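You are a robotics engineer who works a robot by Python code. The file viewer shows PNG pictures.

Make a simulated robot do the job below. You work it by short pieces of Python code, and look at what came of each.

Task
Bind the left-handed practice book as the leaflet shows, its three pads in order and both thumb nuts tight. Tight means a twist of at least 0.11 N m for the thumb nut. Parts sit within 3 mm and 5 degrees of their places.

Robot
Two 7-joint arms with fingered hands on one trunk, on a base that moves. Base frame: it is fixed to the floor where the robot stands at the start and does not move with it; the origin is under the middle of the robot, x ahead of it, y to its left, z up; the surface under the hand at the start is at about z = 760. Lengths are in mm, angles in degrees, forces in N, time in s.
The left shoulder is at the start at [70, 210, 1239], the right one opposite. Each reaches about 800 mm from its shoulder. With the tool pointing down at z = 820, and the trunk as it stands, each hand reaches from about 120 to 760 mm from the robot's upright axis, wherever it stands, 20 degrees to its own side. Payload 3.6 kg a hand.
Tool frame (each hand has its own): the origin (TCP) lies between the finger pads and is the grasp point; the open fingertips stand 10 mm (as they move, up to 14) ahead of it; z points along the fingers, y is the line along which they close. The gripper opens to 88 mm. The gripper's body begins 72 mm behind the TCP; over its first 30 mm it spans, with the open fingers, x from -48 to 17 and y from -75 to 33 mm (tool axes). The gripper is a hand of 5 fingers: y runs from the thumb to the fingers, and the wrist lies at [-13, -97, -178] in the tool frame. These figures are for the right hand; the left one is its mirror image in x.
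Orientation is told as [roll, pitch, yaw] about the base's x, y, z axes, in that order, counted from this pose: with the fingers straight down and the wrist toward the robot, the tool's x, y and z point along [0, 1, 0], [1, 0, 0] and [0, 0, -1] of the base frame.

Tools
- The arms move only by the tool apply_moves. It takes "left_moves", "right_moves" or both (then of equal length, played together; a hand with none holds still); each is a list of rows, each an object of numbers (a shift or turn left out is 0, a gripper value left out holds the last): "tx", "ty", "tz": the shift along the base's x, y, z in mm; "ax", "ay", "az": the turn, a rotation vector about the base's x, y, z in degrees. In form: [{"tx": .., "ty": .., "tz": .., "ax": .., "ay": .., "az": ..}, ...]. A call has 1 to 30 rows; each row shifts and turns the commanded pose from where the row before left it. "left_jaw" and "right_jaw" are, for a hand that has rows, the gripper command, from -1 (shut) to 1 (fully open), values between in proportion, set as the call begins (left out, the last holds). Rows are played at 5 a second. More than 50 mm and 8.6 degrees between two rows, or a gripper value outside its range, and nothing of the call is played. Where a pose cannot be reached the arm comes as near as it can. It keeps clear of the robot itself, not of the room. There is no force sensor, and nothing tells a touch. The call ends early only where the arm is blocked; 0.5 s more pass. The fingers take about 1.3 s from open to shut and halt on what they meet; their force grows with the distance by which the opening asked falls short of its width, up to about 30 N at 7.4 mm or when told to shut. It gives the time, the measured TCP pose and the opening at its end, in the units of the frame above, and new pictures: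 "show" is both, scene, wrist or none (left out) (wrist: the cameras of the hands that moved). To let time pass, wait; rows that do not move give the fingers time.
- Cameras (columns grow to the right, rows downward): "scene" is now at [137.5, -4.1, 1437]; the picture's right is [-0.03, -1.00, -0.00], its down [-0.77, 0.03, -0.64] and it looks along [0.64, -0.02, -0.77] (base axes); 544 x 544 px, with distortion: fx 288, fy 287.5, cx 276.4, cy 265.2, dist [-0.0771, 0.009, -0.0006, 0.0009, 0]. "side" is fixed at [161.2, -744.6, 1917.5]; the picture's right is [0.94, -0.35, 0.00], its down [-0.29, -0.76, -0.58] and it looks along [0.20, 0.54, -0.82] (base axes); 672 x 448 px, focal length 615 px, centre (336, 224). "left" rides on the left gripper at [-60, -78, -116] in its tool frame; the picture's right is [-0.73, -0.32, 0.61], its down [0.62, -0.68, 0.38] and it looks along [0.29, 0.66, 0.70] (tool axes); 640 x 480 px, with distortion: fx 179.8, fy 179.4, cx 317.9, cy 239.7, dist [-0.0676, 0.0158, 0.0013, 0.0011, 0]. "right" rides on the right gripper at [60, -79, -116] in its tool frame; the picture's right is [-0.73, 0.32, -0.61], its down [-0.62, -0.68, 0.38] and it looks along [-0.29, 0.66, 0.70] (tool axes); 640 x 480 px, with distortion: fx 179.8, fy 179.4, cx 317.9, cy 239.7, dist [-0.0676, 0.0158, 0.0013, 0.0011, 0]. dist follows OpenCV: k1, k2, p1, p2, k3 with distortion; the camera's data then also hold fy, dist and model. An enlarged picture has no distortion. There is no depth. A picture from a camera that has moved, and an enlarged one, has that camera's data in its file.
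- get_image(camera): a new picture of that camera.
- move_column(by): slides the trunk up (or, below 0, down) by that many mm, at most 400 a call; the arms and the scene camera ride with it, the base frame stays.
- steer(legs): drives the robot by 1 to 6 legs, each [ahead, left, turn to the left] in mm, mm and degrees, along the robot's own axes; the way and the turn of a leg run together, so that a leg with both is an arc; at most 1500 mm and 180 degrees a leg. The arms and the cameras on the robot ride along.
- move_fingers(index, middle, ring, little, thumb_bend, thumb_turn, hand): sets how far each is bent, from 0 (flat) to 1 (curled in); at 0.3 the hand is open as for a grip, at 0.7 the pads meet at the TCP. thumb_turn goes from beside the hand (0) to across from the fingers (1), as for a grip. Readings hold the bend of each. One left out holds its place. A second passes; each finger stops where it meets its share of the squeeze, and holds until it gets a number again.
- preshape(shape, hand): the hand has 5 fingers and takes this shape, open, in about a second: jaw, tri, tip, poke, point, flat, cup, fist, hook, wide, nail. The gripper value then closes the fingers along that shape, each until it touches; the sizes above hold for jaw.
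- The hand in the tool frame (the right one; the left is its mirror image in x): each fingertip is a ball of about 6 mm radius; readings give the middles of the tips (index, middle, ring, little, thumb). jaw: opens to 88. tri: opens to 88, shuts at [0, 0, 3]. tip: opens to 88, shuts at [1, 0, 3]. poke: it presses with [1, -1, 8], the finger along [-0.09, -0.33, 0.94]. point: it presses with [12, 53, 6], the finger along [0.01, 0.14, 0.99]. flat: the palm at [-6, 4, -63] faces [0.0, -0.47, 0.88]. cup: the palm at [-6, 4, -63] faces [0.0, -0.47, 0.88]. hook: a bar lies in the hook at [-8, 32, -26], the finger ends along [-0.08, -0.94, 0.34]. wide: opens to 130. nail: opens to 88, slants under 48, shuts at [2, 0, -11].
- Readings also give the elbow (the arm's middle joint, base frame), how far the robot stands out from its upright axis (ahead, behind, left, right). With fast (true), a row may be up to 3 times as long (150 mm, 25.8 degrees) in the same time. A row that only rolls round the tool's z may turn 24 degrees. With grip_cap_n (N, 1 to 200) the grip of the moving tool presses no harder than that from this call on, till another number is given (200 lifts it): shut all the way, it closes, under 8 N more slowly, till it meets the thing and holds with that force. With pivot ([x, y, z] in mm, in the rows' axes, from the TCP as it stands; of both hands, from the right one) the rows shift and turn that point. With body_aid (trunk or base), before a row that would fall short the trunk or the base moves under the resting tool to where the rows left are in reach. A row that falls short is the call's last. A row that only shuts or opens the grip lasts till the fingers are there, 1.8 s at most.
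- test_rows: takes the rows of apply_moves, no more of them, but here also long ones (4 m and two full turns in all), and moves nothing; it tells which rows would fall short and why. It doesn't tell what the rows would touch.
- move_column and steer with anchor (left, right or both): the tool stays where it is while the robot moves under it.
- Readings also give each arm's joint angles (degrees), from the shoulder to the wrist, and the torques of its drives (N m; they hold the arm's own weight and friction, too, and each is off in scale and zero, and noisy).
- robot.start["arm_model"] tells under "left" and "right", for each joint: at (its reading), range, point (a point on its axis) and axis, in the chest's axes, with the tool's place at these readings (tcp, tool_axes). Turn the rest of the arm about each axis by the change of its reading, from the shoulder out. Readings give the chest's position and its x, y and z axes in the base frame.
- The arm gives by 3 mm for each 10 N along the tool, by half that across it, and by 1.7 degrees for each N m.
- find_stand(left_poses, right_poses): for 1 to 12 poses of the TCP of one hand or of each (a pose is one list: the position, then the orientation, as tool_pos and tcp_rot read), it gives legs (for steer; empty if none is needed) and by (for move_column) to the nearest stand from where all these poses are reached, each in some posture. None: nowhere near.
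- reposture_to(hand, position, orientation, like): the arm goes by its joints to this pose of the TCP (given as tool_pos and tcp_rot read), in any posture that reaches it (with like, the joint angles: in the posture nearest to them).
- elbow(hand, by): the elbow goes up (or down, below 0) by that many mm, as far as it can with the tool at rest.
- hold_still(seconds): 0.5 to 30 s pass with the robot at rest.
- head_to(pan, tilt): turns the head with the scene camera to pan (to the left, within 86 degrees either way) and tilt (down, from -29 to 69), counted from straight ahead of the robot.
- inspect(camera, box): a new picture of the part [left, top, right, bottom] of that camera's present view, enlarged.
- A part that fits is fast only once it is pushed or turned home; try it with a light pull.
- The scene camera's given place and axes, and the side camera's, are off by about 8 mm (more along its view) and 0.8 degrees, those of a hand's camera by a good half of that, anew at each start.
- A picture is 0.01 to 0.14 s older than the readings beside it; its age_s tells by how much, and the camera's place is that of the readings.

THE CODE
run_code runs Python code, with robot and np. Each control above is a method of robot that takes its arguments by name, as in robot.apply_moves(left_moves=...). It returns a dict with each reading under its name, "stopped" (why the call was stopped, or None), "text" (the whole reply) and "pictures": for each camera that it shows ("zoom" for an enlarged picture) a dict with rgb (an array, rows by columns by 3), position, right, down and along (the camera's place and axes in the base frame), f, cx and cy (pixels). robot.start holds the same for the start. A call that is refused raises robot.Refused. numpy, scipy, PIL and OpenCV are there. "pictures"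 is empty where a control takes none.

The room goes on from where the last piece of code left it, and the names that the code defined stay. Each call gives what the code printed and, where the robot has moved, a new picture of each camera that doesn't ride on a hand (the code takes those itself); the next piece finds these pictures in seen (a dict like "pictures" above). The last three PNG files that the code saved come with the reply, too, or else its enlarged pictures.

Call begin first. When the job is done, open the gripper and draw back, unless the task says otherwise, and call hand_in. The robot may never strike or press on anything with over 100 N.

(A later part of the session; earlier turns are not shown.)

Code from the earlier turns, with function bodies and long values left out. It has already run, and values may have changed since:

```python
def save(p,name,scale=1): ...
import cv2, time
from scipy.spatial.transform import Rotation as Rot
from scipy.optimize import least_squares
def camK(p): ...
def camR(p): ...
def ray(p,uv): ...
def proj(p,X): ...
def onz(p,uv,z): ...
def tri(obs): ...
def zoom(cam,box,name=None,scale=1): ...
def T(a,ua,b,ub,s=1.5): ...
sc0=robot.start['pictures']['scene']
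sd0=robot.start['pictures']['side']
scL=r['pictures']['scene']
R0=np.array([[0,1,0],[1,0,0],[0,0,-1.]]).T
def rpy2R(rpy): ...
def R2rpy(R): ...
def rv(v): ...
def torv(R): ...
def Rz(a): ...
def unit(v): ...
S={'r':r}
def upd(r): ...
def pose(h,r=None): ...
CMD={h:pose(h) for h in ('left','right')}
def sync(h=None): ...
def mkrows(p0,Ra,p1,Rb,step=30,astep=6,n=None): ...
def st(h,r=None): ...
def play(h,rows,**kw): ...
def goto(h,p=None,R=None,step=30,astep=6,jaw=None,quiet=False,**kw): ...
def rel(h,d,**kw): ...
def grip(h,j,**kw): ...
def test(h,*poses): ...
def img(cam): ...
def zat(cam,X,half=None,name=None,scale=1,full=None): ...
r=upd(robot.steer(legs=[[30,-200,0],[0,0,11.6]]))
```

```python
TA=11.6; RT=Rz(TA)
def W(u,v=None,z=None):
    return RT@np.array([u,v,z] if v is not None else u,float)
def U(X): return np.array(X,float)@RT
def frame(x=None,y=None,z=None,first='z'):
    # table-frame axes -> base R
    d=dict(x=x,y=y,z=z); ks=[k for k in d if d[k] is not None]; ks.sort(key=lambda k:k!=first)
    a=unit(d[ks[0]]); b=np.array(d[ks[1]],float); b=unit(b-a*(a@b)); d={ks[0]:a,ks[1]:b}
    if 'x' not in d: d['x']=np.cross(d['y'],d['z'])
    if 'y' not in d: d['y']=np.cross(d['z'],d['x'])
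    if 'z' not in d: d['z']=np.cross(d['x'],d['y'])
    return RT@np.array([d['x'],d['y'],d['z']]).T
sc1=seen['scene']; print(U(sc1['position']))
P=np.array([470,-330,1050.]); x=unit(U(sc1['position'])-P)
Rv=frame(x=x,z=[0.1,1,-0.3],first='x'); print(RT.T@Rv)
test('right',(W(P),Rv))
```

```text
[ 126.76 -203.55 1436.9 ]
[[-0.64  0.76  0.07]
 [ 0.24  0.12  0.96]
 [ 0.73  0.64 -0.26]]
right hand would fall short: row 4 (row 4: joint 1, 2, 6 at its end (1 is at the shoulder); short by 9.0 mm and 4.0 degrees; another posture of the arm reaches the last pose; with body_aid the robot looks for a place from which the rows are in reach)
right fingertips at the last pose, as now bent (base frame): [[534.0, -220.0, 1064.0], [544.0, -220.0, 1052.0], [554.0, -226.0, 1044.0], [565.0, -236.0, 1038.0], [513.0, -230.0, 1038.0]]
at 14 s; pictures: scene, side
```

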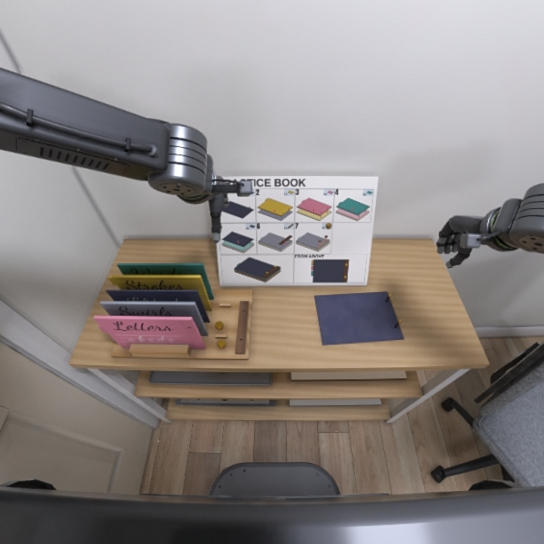

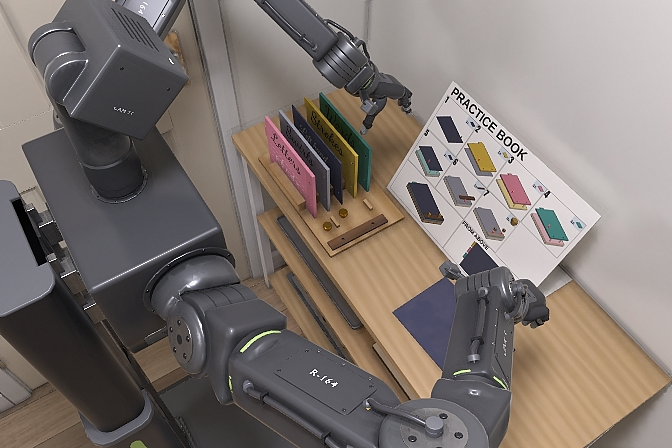

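```python
AM=robot.start['arm_model']
def chest(r=None):
    r=r or S['r']; A=np.array(r['chest axes'],float).T; u,s,vt=np.linalg.svd(A); return np.array(r['chest position'],float),u@vt
def fk(h,q,ch=None,allp=False):
    m=AM[h]; Rr=np.eye(3); t=np.zeros(3); pts=[];axs=[]
    for i in range(7):
        a=unit(m['axis'][i]); p=np.array(m['point'][i]); pts.append(Rr@p+t); axs.append(Rr@a)
        Ri=Rot.from_rotvec(a*np.radians(q[i]-m['at'][i])).as_matrix()
        t=Rr@(p-Ri@p)+t; Rr=Rr@Ri
    cp,cR=ch or chest()
    P=cR@(Rr@np.array(m['tcp'])+t)+cp; Rt=cR@Rr@np.array(m['tool_axes']).T
    if allp: return P,Rt,np.array(pts)@cR.T+cp,np.array(axs)@cR.T
    return P,Rt
for h in ('left','right'):
    P,Rt=fk(h,S['r'][h+'_joint angles']); print(P,R2rpy(Rt),pose(h)[0])
def ik(h,P,Rt,q0,ch=None,wm=0.0,w0=0.0):
    rg=np.array(AM[h]['range']); mid=rg.mean(1); hw=(rg[:,1]-rg[:,0])/2
    q0=np.clip(q0,rg[:,0]+.01,rg[:,1]-.01)
    def f(q):
        p,R=fk(h,q,ch); return np.r_[p-P,3*torv(R@Rt.T),wm*((q-mid)/hw)**3,w0*(q-q0)]
    def J(q):
        p,R,pts,ax=fk(h,q,ch,True)
        return np.vstack([np.radians(np.cross(ax,p-pts).T),3*ax.T,np.diag(wm*3*((q-mid)/hw)**2/hw),w0*np.eye(7)])
    s=least_squares(f,q0,jac=J,bounds=(rg[:,0],rg[:,1]),max_nfev=60); e=f(s.x)
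    return s.x,np.linalg.norm(e[:6]),np.min(np.minimum(s.x-rg[:,0],rg[:,1]-s.x))
def iks(h,P,Rt,n=14,ch=None,show=True):
    rg=np.array(AM[h]['range']); rs=np.random.RandomState(0); out=[]
    for i in range(n):
        q0=rs.uniform(rg[:,0]*.8,rg[:,1]*.8) if i else np.array(S['r'][h+'_joint angles'])
        q,e,mg=ik(h,P,Rt,q0,ch,wm=2)
        if e<1.5 and not any(np.abs(q-o[0]).max()<25 for o in out): out.append((q,e,mg))
    out.sort(key=lambda o:-o[2])
    if show:
        for q,e,mg in out: print('  q',q.round(0),'margin %.0f'%mg,'elbow',U(fk(h,q,ch,True)[2][3]).round(0),'wrist',U(fk(h,q,ch,True)[2][5]).round(0))
        if not out: print('  none')
    return out
o=iks('right',W(P:=np.array([470,-330,1050.])),Rv)
print('down over posts'); iks('right',W(515,-515,810),frame(z=[0,0,-1],y=[1,0,0]))
print('hole edge, pointing left, thumb up, tilt 20'); iks('right',W(515,-515,810),frame(z=[0,1,-.36],y=[0,0,-1]))
print('rack right edge, pointing left'); iks('right',W(525,-20,870),frame(z=[0,1,0],y=[1,0,0]))
print('rack top, left hand'); iks('left',W(525,70,900),frame(z=[0,0,-1],y=[1,0,0]));
print('tab edge left hand'); iks('left',W(510,-330,810),frame(z=[0,-1,-.2],y=[0,0,-1]));
print('near edge right hand'); iks('right',W(450,-430,810),frame(z=[1,0,-.2],y=[0,0,-1]));
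```

```text
[ 543.74    2.88 1073.96] [-0.01 -0.07 11.79] [ 547.3    2.5 1069.9]
[ 565.68 -426.85 1038.49] [ 0.09  0.06 11.79] [ 569.8 -427.  1036.4]
  q [ 35.  63. -62. 105.  25.  32.  83.] margin 39 elbow [ 164. -674. 1115.] wrist [ 392. -516. 1024.]
  q [  61.   66.  -95.  105. -132.  -39. -113.] margin 32 elbow [ 193. -679. 1163.] wrist [ 392. -516. 1024.]
  q [  4.  25.  -1. 105. 116. -50. -29.] margin 31 elbow [ 107. -542.  964.] wrist [ 392. -516. 1024.]
down over posts
  q [ 50.  60. -84.  93.  31. -39.  61.] margin 42 elbow [ 199. -663. 1127.] wrist [ 418. -528.  988.]
  q [ 30.  56. -55.  93.  32. -45.  46.] margin 36 elbow [ 171. -653. 1082.] wrist [ 418. -528.  988.]
  q [ 10.  37. -17.  93.  27. -57.  19.] margin 24 elbow [ 132. -589.  998.] wrist [ 418. -528.  988.]
  q [  48.   60.  -81.   93. -149.   39. -120.] margin 15 elbow [ 197. -663. 1124.] wrist [ 418. -528.  988.]
  q [ 11.   3.  18.  93.  11. -69. -19.] margin 12 elbow [ 143. -438.  944.] wrist [ 418. -528.  988.]
  q [ 90. -15. 141.  93. 149.  47.  58.] margin 6 elbow [ 361. -352. 1215.] wrist [ 418. -528.  988.]
hole edge, pointing left, thumb up, tilt 20
  q [  59.   47.  -93.   45.  -49.   63. -111.] margin 18 elbow [ 258. -615. 1119.] wrist [ 502. -649.  961.]
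  q [ 53.  46. -79.  45. 120. -67.  72.] margin 14 elbow [ 250. -614. 1105.] wrist [ 502. -649.  961.]
  q [ 75.  10. 135.  45. -92. -78.  28.] margin 3 elbow [ 343. -483. 1142.] wrist [ 502. -649.  961.]
rack right edge, pointing left
  q [  47.    1.  -97.   46. -112.  -33.  -98.] margin 24 elbow [ 281. -386. 1027.] wrist [ 428. -198.  857.]
  q [ 39.   0. -79.  46.  43.  26.  91.] margin 23 elbow [ 258. -385. 1006.] wrist [ 428. -198.  857.]
  q [ 22. -13. -27.  46. 125. -29. -40.] margin 10 elbow [ 196. -332.  975.] wrist [ 428. -198.  857.]
rack top, left hand
  q [ 60.  61. -82. 105.  39. -53.  60.] margin 28 elbow [ 211.  262. 1156.] wrist [ 428.   83. 1078.]
  q [  69.   61.  -93.  105. -141.   50. -116.] margin 23 elbow [ 219.  263. 1176.] wrist [ 428.   83. 1078.]
  q [ 40.  57. -56. 105.  36. -60.  49.] margin 21 elbow [ 191.  252. 1107.] wrist [ 428.   83. 1078.]
  q [108. -20. 147. 105. 141.  42.  61.] margin 0 elbow [ 346.  -81. 1305.] wrist [ 428.   83. 1078.]
tab edge left hand
  q [ 53.   6. -85.  52. -81.  42. -64.] margin 29 elbow [ 307.   14. 1058.] wrist [ 497. -175.  940.]
  q [ 49.   6. -76.  52.  90. -46. 117.] margin 29 elbow [ 296.   11. 1044.] wrist [ 497. -175.  940.]
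near edge right hand
  q [  -0.   43.  -40.  112.   -3.  -56. -123.] margin 25 elbow [  80. -607. 1001.] wrist [ 295. -417.  940.]
  q [ 22.  54. -70. 112.  -4. -57. -99.] margin 24 elbow [ 146. -642. 1053.] wrist [ 295. -417.  940.]
at 14 s; pictures: none, as the robot has not moved
```

```python
def repo(h,P,R,like=None):
    kw=dict(like=[float(a) for a in like]) if like is not None else {}
    r=upd(robot.reposture_to(hand=h,position=[float(a) for a in P],orientation=[float(a) for a in R2rpy(R)],**kw))
    sync(h); st(h)
    if np.linalg.norm(CMD[h][0]-P)<3 and np.linalg.norm(torv(CMD[h][1]@R.T))<1.5: CMD[h]=(np.array(P,float),R)
    return r
P=np.array([470,-370,1070.]); x=unit(U(sc1['position'])-P)
Rv=frame(x=x,z=[0.1,1,-0.3],first='x')
repo('right',W(P),Rv,[35,63,-62,105,25,32,83])
grip('right',-0.8)
p,R=pose('right')
z=zat('scene',p+R@[0,-25,-50],62,'a.png',1.8)
def drawtool(z,h,name,scale=1.8,x0=0):
    p,R=pose(h); im=cv2.resize(z['rgb'],None,fx=scale,fy=scale,interpolation=cv2.INTER_CUBIC)
    for y in range(-80,61,20):
        a=(proj(z,[p+R@[x0,y,-120],p+R@[x0,y,20]])*scale).astype(int); cv2.line(im,tuple(a[0]),tuple(a[1]),(255,0,0) if y==0 else (0,200,255),1)
    for zz in range(-120,21,20):
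        a=(proj(z,[p+R@[x0,-80,zz],p+R@[x0,60,zz]])*scale).astype(int); cv2.line(im,tuple(a[0]),tuple(a[1]),(255,0,0) if zz==0 else (0,200,255),1)
    for t in S['r'][h+'_fingertips']:
        a=(proj(z,p+R@t)[0]*scale).astype(int); cv2.circle(im,tuple(a),3,(0,255,0),-1)
    save(im,name)
drawtool(z,'right','b.png')
```

```text
right pos [534.5, -267.8, 1069.0] rpy [65.9, -40.3, 20.7] w 22.1 q [31.5, 70.8, -55.5, 108.9, 23.3, 30.7, 86.5] elb [279.5, -651.1, 1144.4] t 15.8 
right width 7.0 bend [0.66, 0.66, 0.66, 0.65, 0.67, 1.0] tips [[4.5, 9.8, 3.9], [-9.3, 10.4, 2.8], [-23.1, 11.6, 0.1], [-37.2, 13.4, -9.6], [-0.1, -10.9, 3.2]]
at 17 s; pictures: scene, side, a.png, b.png
```

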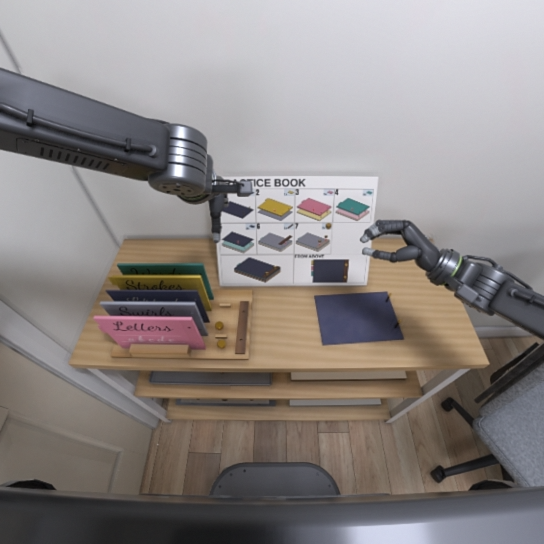

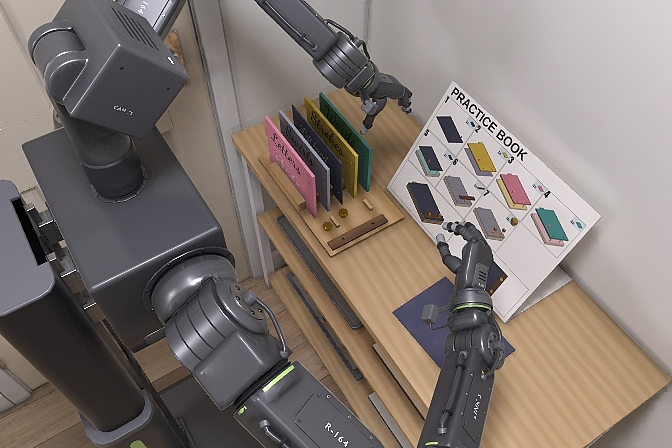

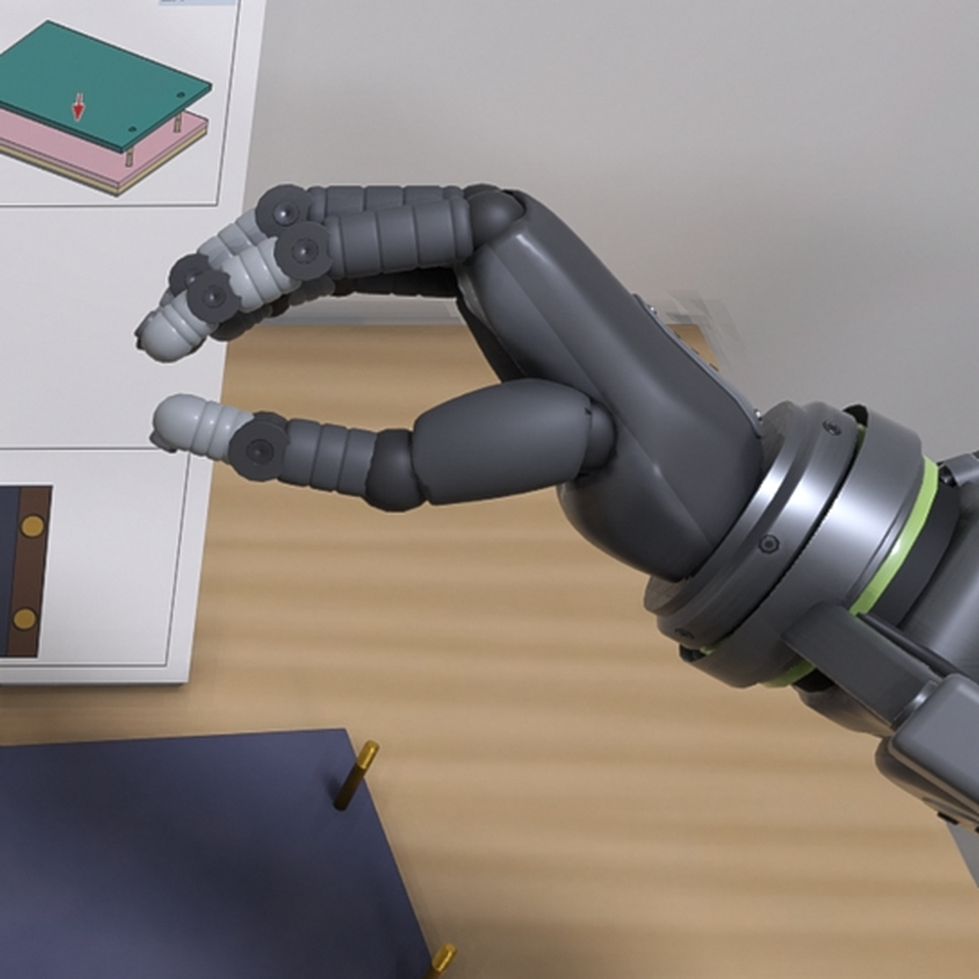

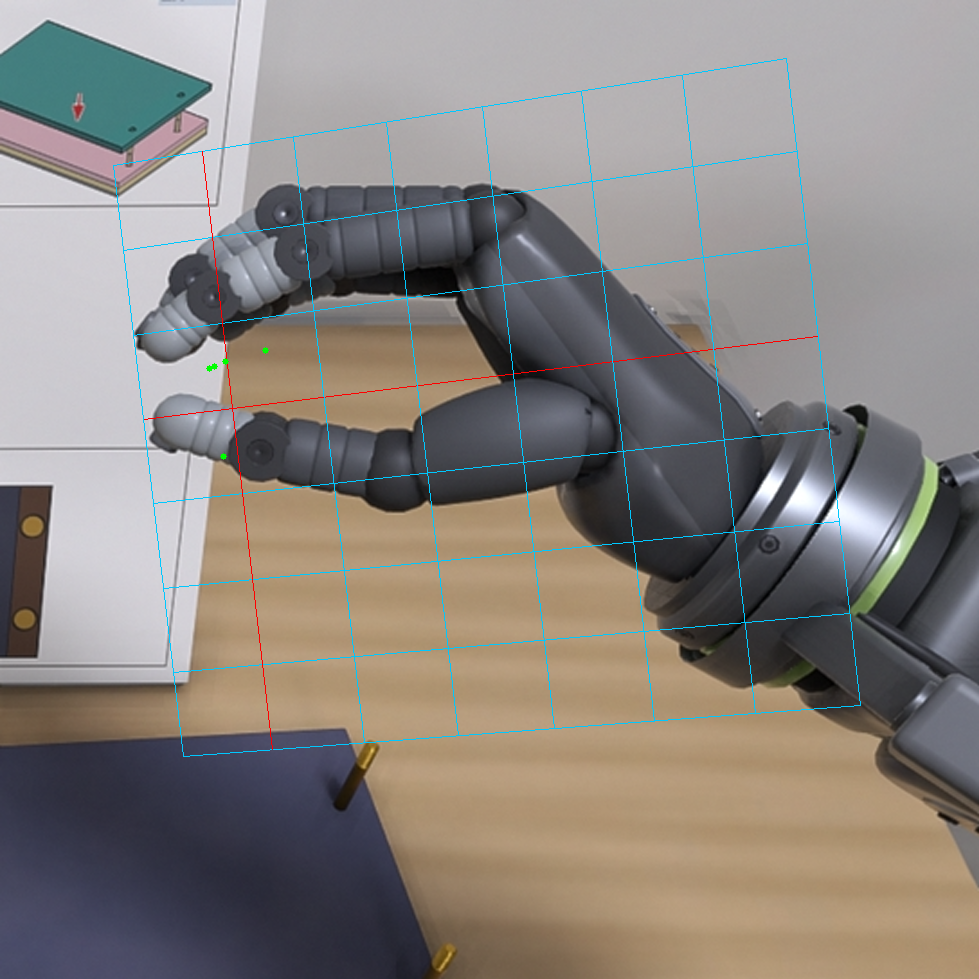

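```python
def cp(p): return {k:(np.array(v) if isinstance(v,(list,np.ndarray)) else v) for k,v in p.items()}
VIEWS=[]
def grab(cam,targets=(),half=110):
    f=cp(img(cam)); f['cam']=cam; f['id']=len(VIEWS); f['z']=[]
    for X in targets:
        z=cp(zat(cam,X,half,full=f)); z['cam']=cam; z['id']=f['id']; f['z'].append(z)
    VIEWS.append(f); return f
def Rt(roll=0,pitch=0,yaw=0): return RT@rpy2R([roll,pitch,yaw])
LEAF=W(680,-255,890); COV=W(515,-440,770); TRAY=W(490,-80,770)
grip('right',-0.7)
plan=[((470,-430,960),(20,-10,10)),((500,-470,900),(0,-25,25)),((470,-520,900),(10,0,-10)),((450,-380,900),(-20,-15,0)),((480,-330,950),(25,-30,-10)),((480,-250,900),(0,-5,35))]
test('right',*[(W(p),Rt(*a)) for p,a in plan])
```

```text
right width 11.1 bend [0.64, 0.64, 0.64, 0.64, 0.66, 1.0] tips [[5.6, 12.9, 3.2], [-9.4, 12.1, 3.1], [-23.5, 12.6, 0.0], [-35.2, 14.9, -9.5], [-0.7, -13.4, 3.0]]
right hand would fall short: row 10 (row 10: joint 3, 6 at its end (1 is at the shoulder); short by 13.0 mm and 4.0 degrees; another posture of the arm reaches the last pose; with body_aid the robot looks for a place from which the rows are in reach)
right fingertips at the last pose, as now bent (base frame): [[526.0, -135.0, 898.0], [535.0, -146.0, 898.0], [546.0, -155.0, 901.0], [556.0, -163.0, 911.0], [512.0, -158.0, 896.0]]
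at 18 s; pictures: scene, side
```

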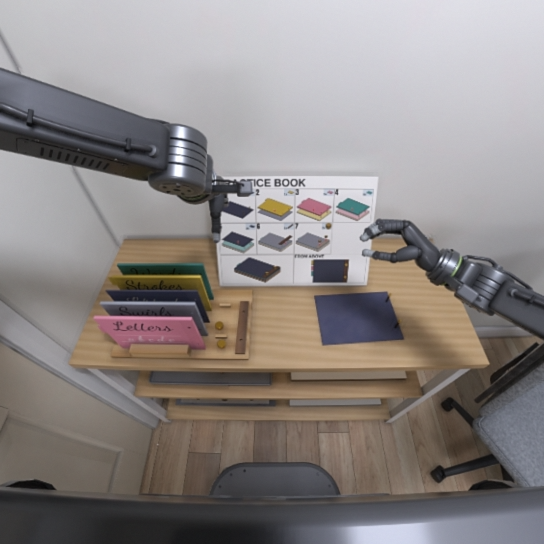

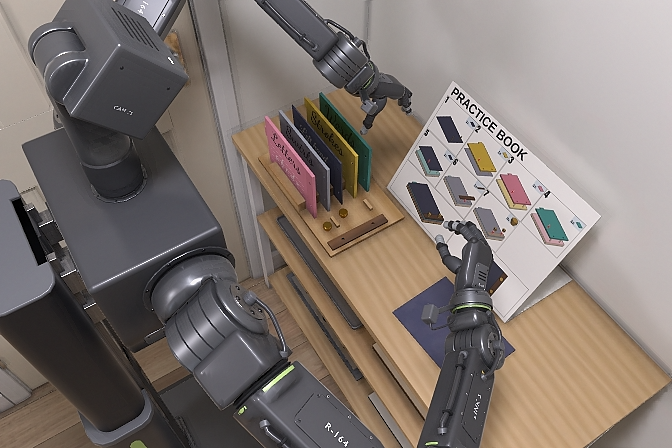

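```python
plan=[((470,-430,960),(20,-10,10)),((500,-470,900),(5,-25,25)),((490,-520,880),(15,-10,-10)),((470,-380,900),(-5,-25,0)),((480,-330,950),(25,-30,-10)),((480,-250,900),(10,-15,30))]
t=test('right',*[(W(p),Rt(*a)) for p,a in plan])
if 'short' not in t['text'].split('\n')[0]:
    for p,a in plan:
        goto('right',W(p),Rt(*a),step=40,astep=8)
        grab('right',[LEAF,COV,TRAY],110)
    save(np.vstack([np.hstack([v['rgb'] for v in VIEWS[i:i+3]]) for i in (0,3)]),'a.png')
    save(np.vstack([np.hstack([v['z'][1]['rgb'] for v in VIEWS[i:i+3]]) for i in (0,3)]),'b.png')
```

```text
every row is in reach
right fingertips at the last pose, as now bent (base frame): [[527.0, -136.0, 901.0], [536.0, -146.0, 899.0], [546.0, -156.0, 900.0], [555.0, -167.0, 907.0], [512.0, -156.0, 894.0]]
right pos [547.2, -327.6, 959.6] rpy [20.3, -10.1, 21.9] w 11.6 q [116.2, 69.4, -147.6, 121.4, 17.7, -17.0, 99.7] elb [315.5, -641.6, 1266.2] t 19.8 
right pos [584.0, -361.3, 899.2] rpy [5.0, -24.9, 36.8] w 11.7 q [61.9, 74.4, -98.3, 107.5, -36.3, -8.8, 116.1] elb [291.3, -651.7, 1179.6] t 21.0 
right pos [584.3, -410.6, 879.8] rpy [14.9, -9.9, 1.4] w 11.7 q [76.4, 74.8, -114.2, 111.6, 6.8, -31.2, 106.7] elb [296.3, -655.5, 1196.8] t 22.8 
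right pos [538.0, -277.4, 900.3] rpy [-4.7, -25.0, 11.4] w 11.7 q [69.5, 51.9, -113.2, 125.5, -10.2, -78.3, 104.6] elb [378.3, -572.4, 1146.1] t 25.0 
right pos [537.3, -226.5, 950.2] rpy [25.1, -29.8, 1.6] w 11.7 q [66.4, 56.1, -107.2, 128.3, -22.0, -65.1, 125.3] elb [360.4, -592.2, 1148.6] t 26.4 
right pos [520.8, -148.2, 900.4] rpy [10.0, -15.3, 41.6] w 11.7 q [84.2, 41.6, -120.7, 113.8, 3.7, -33.3, 100.1] elb [418.6, -523.7, 1192.9] t 27.9
at 28 s; pictures: scene, side, a.png, b.png
```

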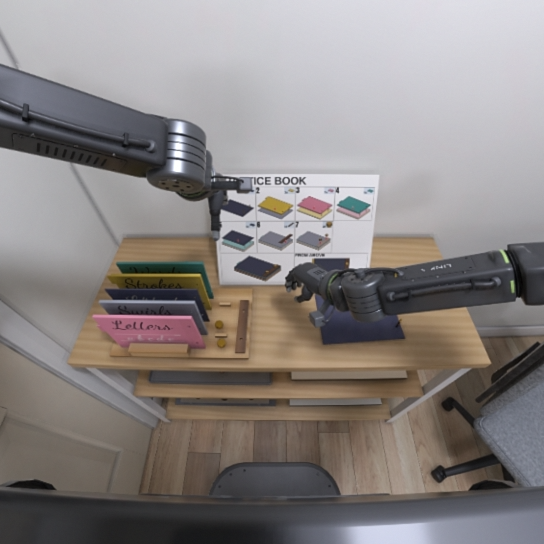

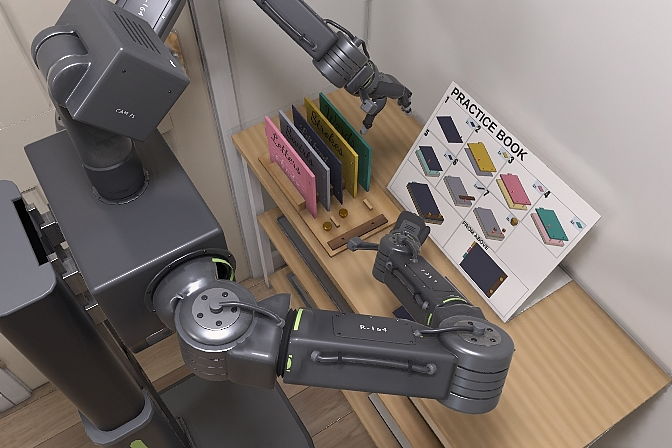

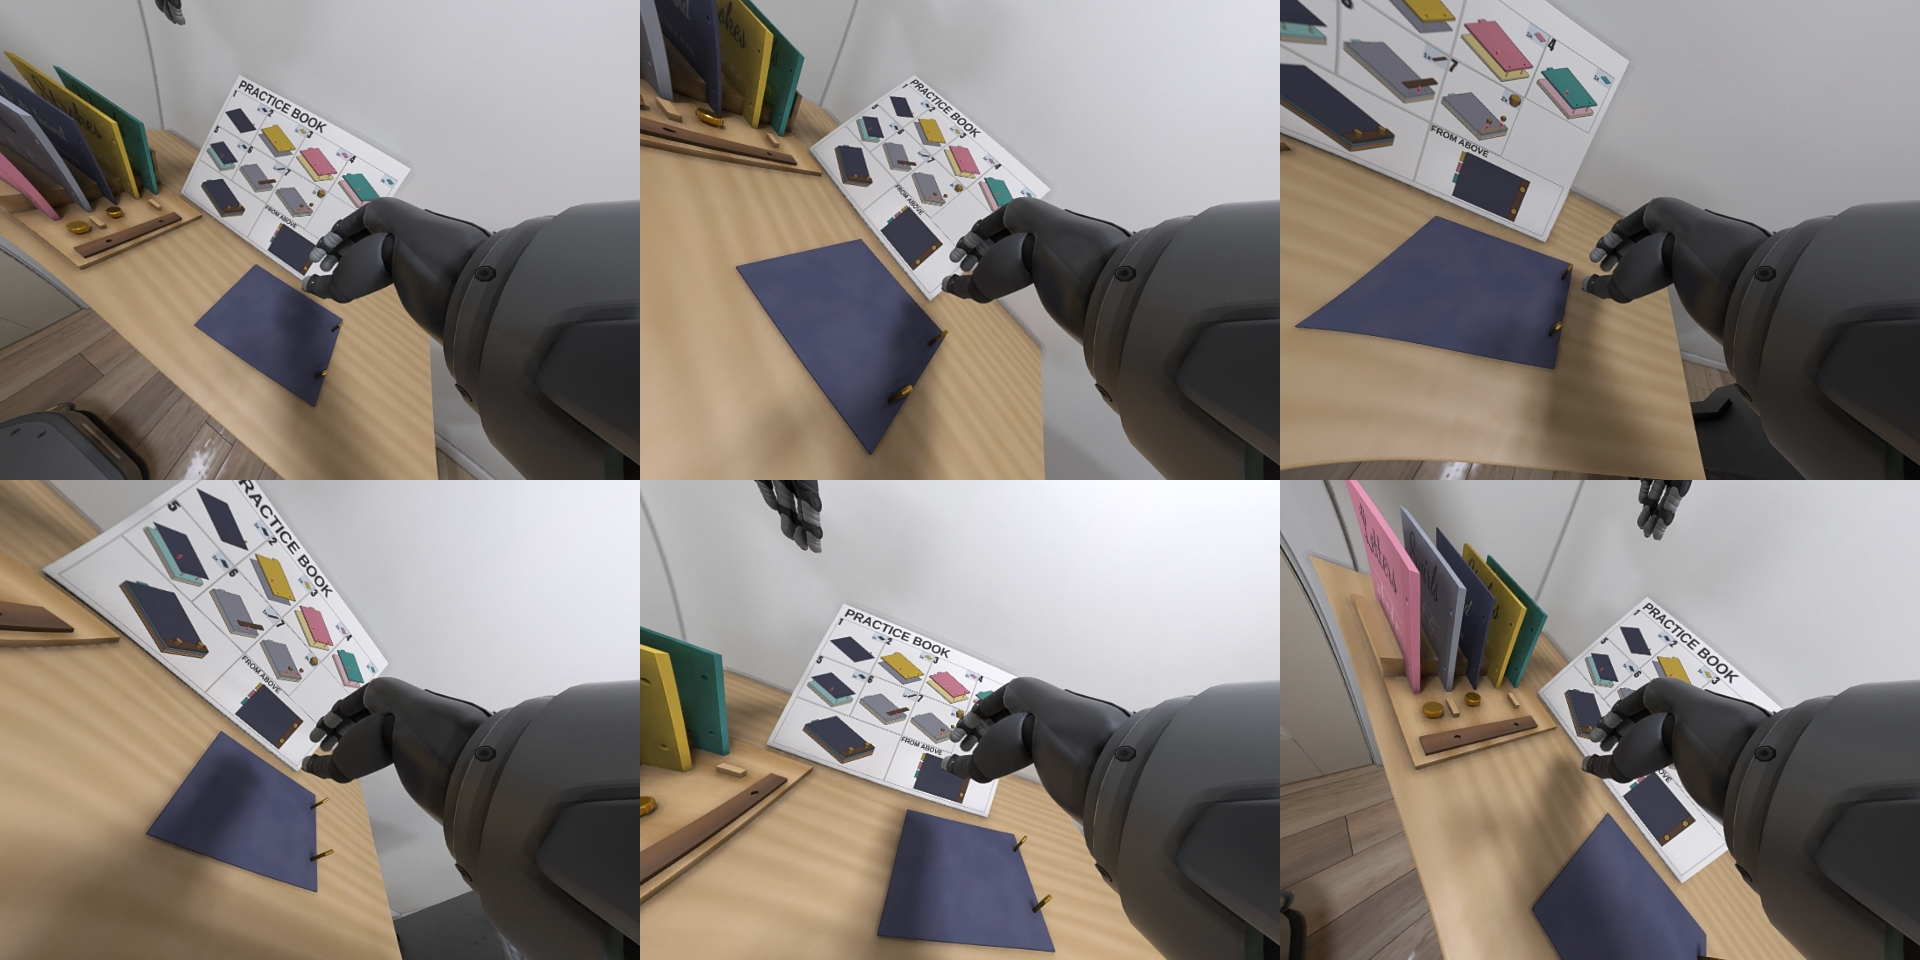

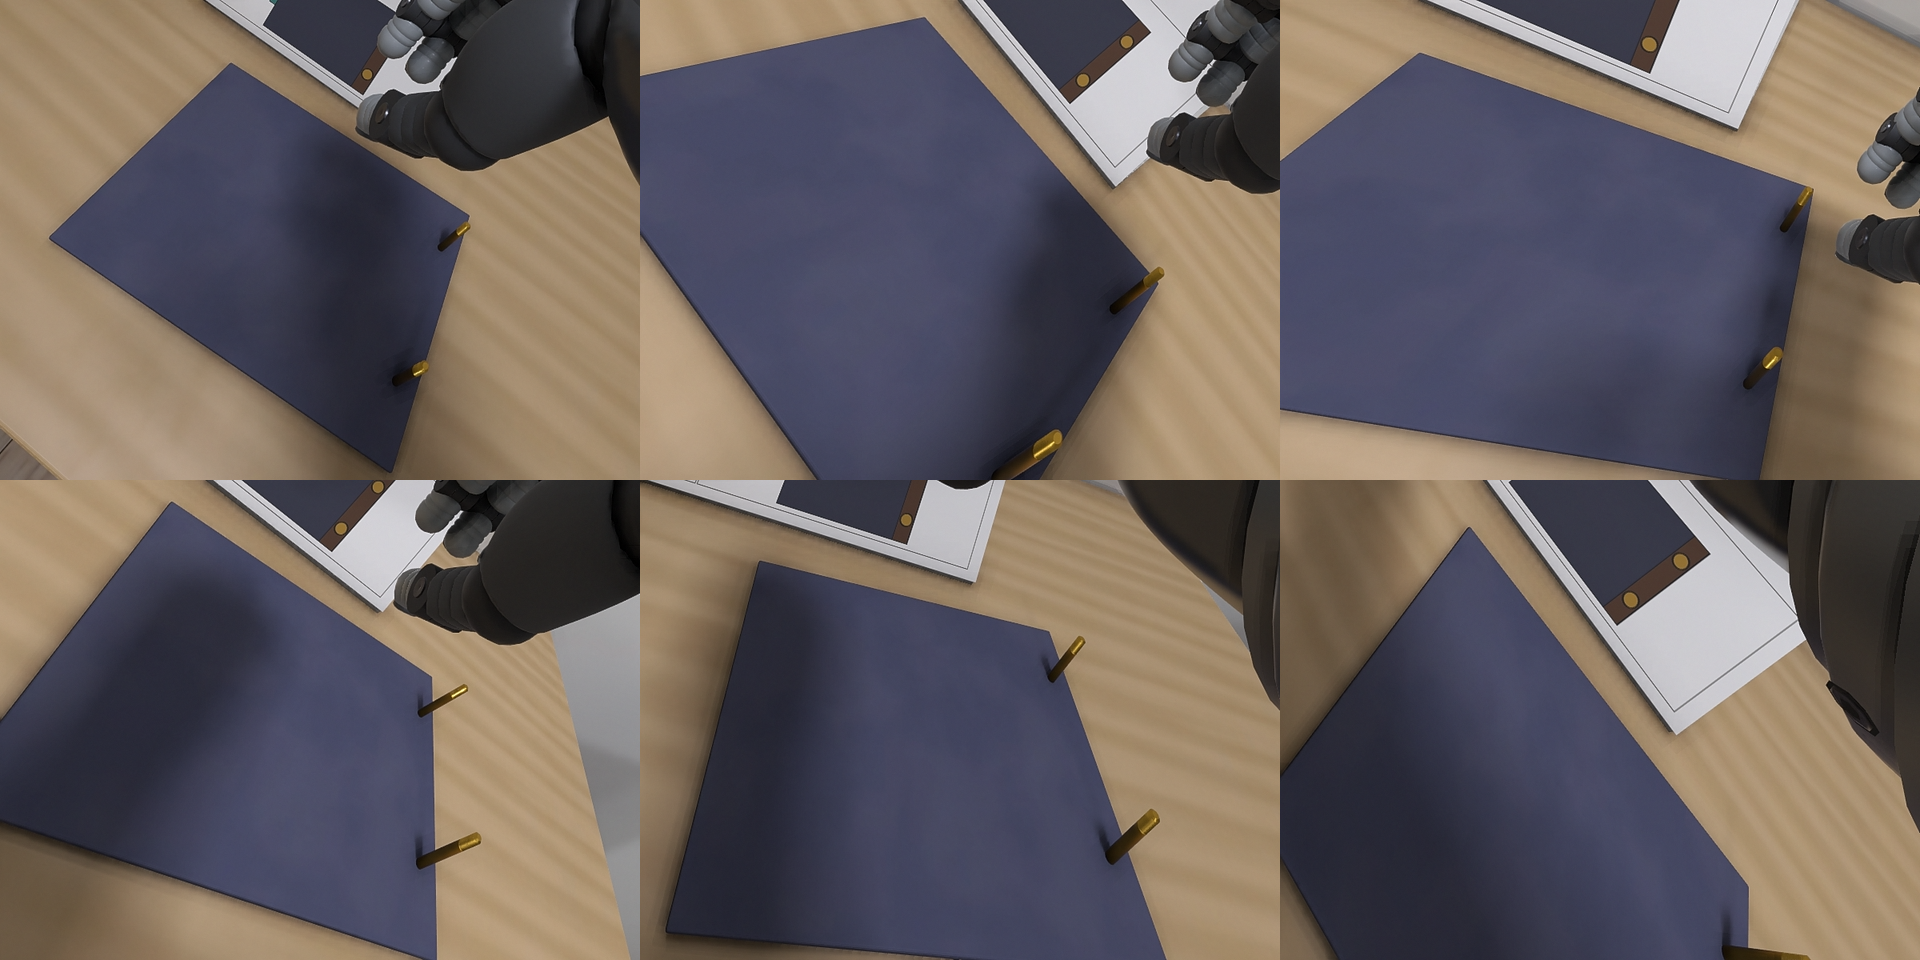

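```python
f=img('right')
za=zat('right',W(455,-70,775),54,'a.png',1.8,f)
zb=zat('right',W(470,-30,870),70,'b.png',1.8,f)
zc=zat('right',W(500,-115,775),80,'c.png',1.8,f)
```

```text
at 28 s; pictures: a.png, b.png, c.png
```

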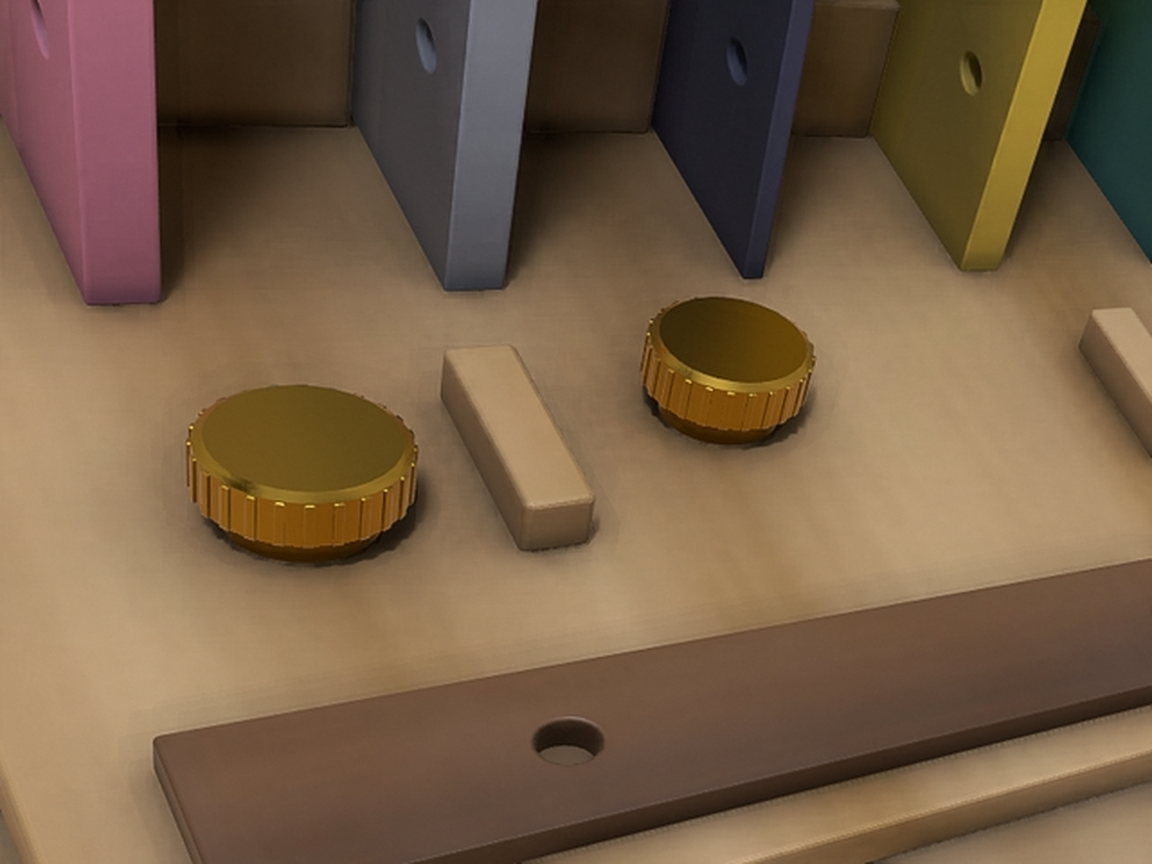

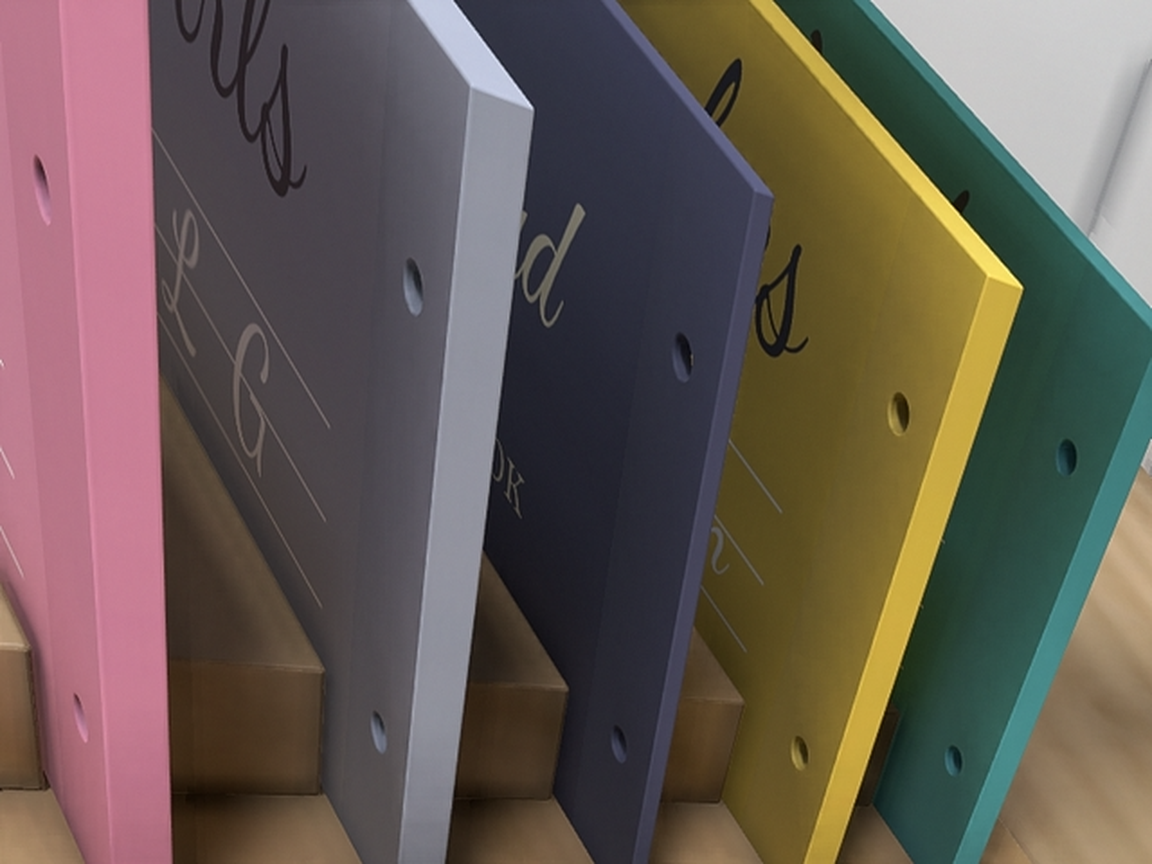

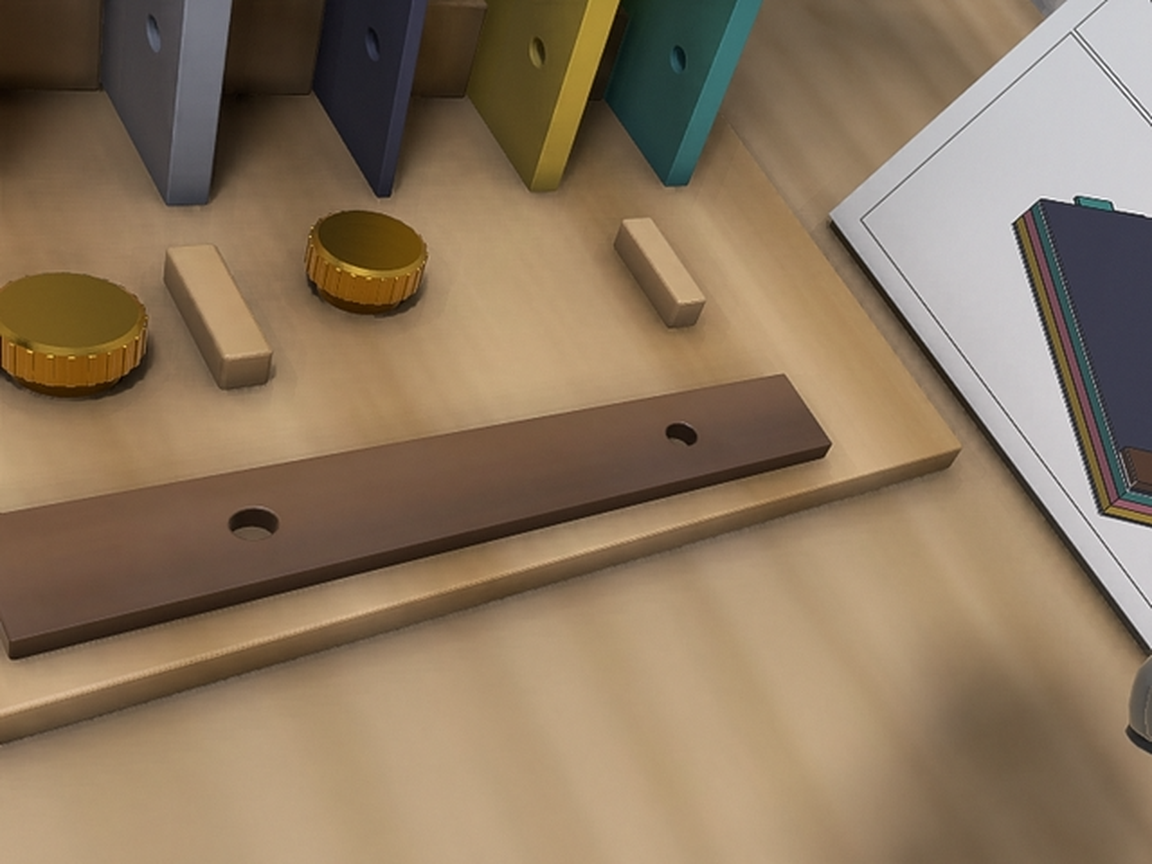

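```python
v=VIEWS[-1]
for z in (za,zb,zc): z=cp(z); z['cam']='right'; z['id']=v['id']; v['z'].append(z)
goto('right',W(500,-200,890),Rt(25,0,50),step=40,astep=8); grab('right',[W(460,-80,775),W(540,-80,775),W(480,-30,860)],80)
goto('right',W(470,-470,950),Rt(20,-10,15),step=40,astep=8)
goto('right',W(480,-640,980),Rt(20,-10,15),step=40,astep=8)
grab('right',[LEAF,COV],80)
plan=[((500,-130,1000),(-10,-10,0)),((500,-230,900),(-15,-15,-25)),((490,-300,900),(-35,-10,-10)),((470,-200,920),(-5,-25,0)),((480,-120,990),(0,0,-30))]
t=test('left',*[(W(p),Rt(*a)) for p,a in plan])
```

```text
right pos [530.2, -93.0, 890.1] rpy [25.0, 0.0, 61.4] w 11.7 q [99.5, 13.9, -145.8, 82.8, 25.9, 17.5, 105.7] elb [447.8, -386.2, 1262.7] t 30.0 
right pos [556.2, -366.0, 950.0] rpy [20.0, -9.9, 26.5] w 11.7 q [115.4, 74.8, -146.4, 114.5, 64.4, -8.2, 45.5] elb [296.8, -656.5, 1250.5] t 31.9 
right pos [599.7, -530.6, 979.9] rpy [19.9, -10.0, 26.5] w 11.7 q [100.3, 86.6, -122.0, 87.8, 142.6, -34.2, -43.6] elb [246.8, -678.7, 1230.8] t 34.2 
every row is in reach
left fingertips at the last pose, as now bent (base frame): [[538.0, -39.0, 990.0], [543.0, -26.0, 989.0], [548.0, -13.0, 992.0], [550.0, 0.0, 1008.0], [445.0, -3.0, 991.0]]
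at 34 s; pictures: scene, side, 079_zoom.png, 083_zoom.png, 084_zoom.png
```

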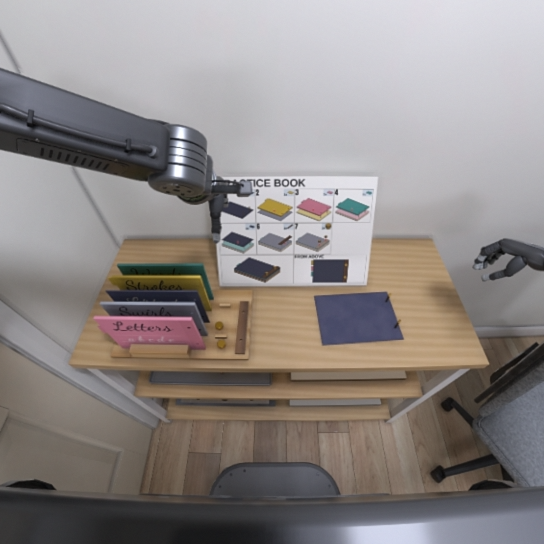

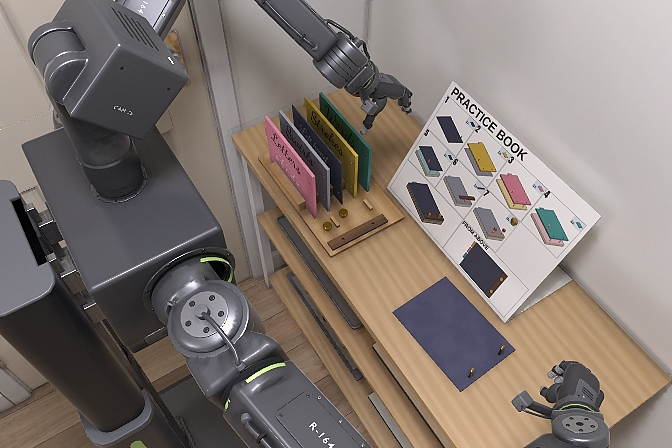

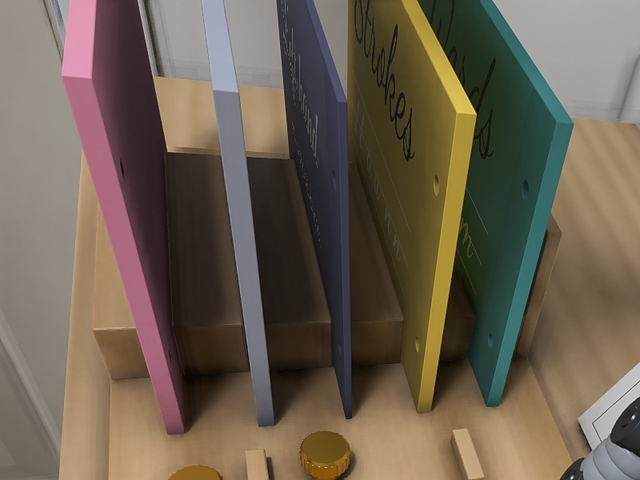

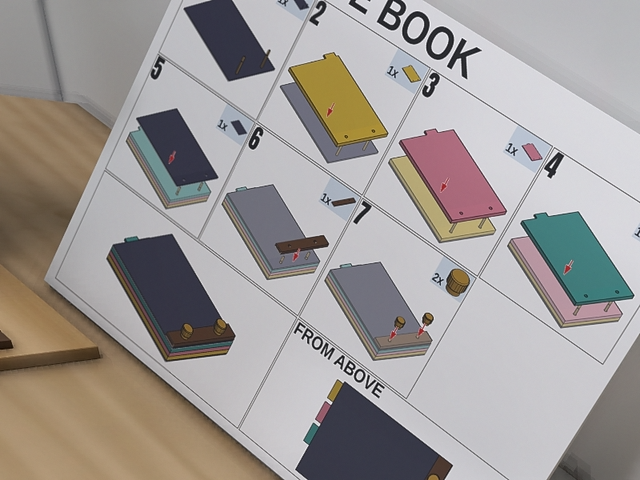

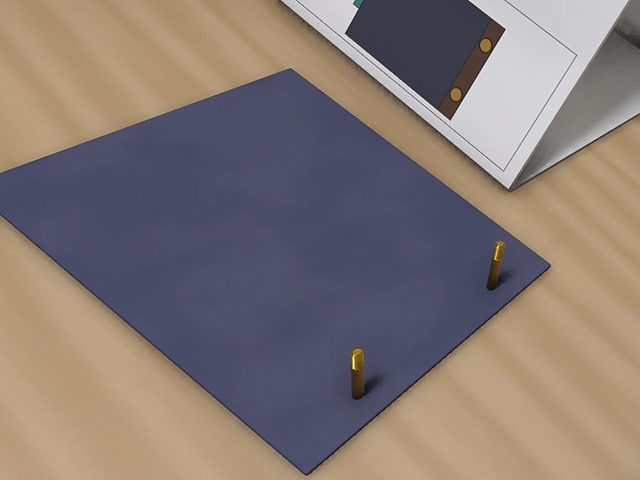

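```python
fx_t=[W(680,-150,890),W(680,-360,890),W(515,-480,770),W(515,-370,770),W(490,-80,775),W(490,20,900),W(490,130,900)]
grab('side',fx_t,75); grab('scene',fx_t,50)
for p,a in plan:
    goto('left',W(p),Rt(*a),step=40,astep=8)
    grab('left',[LEAF,COV,TRAY],110)
grab('scene',fx_t,50)
L=[v for v in VIEWS if v['cam']=='left']
save(np.vstack([np.hstack([v['rgb'] for v in L[:3]]),np.hstack([v['rgb'] for v in (L[3],L[4],L[4])])]),'a.png')
```

```text
left pos [517.1, -25.8, 1000.4] rpy [-9.9, -10.3, 11.6] w 87.7 q [107.3, 34.2, -126.8, 123.0, 31.0, -59.2, 117.8] elb [279.4, 223.5, 1302.5] t 35.4 
left pos [535.5, -121.4, 900.2] rpy [-15.0, -15.1, -13.3] w 87.7 q [87.1, 25.3, -124.7, 104.9, 2.8, -36.5, 117.9] elb [316.3, 187.5, 1206.7] t 37.6 
left pos [539.3, -193.6, 900.5] rpy [-35.0, -10.0, 1.8] w 87.7 q [75.0, 21.0, -112.5, 100.0, 2.4, -38.9, 130.8] elb [317.4, 159.5, 1149.1] t 39.4 
left pos [500.1, -99.4, 921.9] rpy [-5.1, -25.1, 11.5] w 87.7 q [103.9, -2.7, -146.2, 117.4, 19.7, -80.6, 155.3] elb [358.4, 50.3, 1287.6] t 41.0 
left pos [494.2, -18.5, 993.9] rpy [-0.2, 0.0, -18.4] w 87.8 q [124.9, 24.9, -147.2, 119.3, 41.8, -26.0, 95.8] elb [274.8, 185.7, 1382.8] t 42.6
at 43 s; pictures: scene, side, a.png
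```

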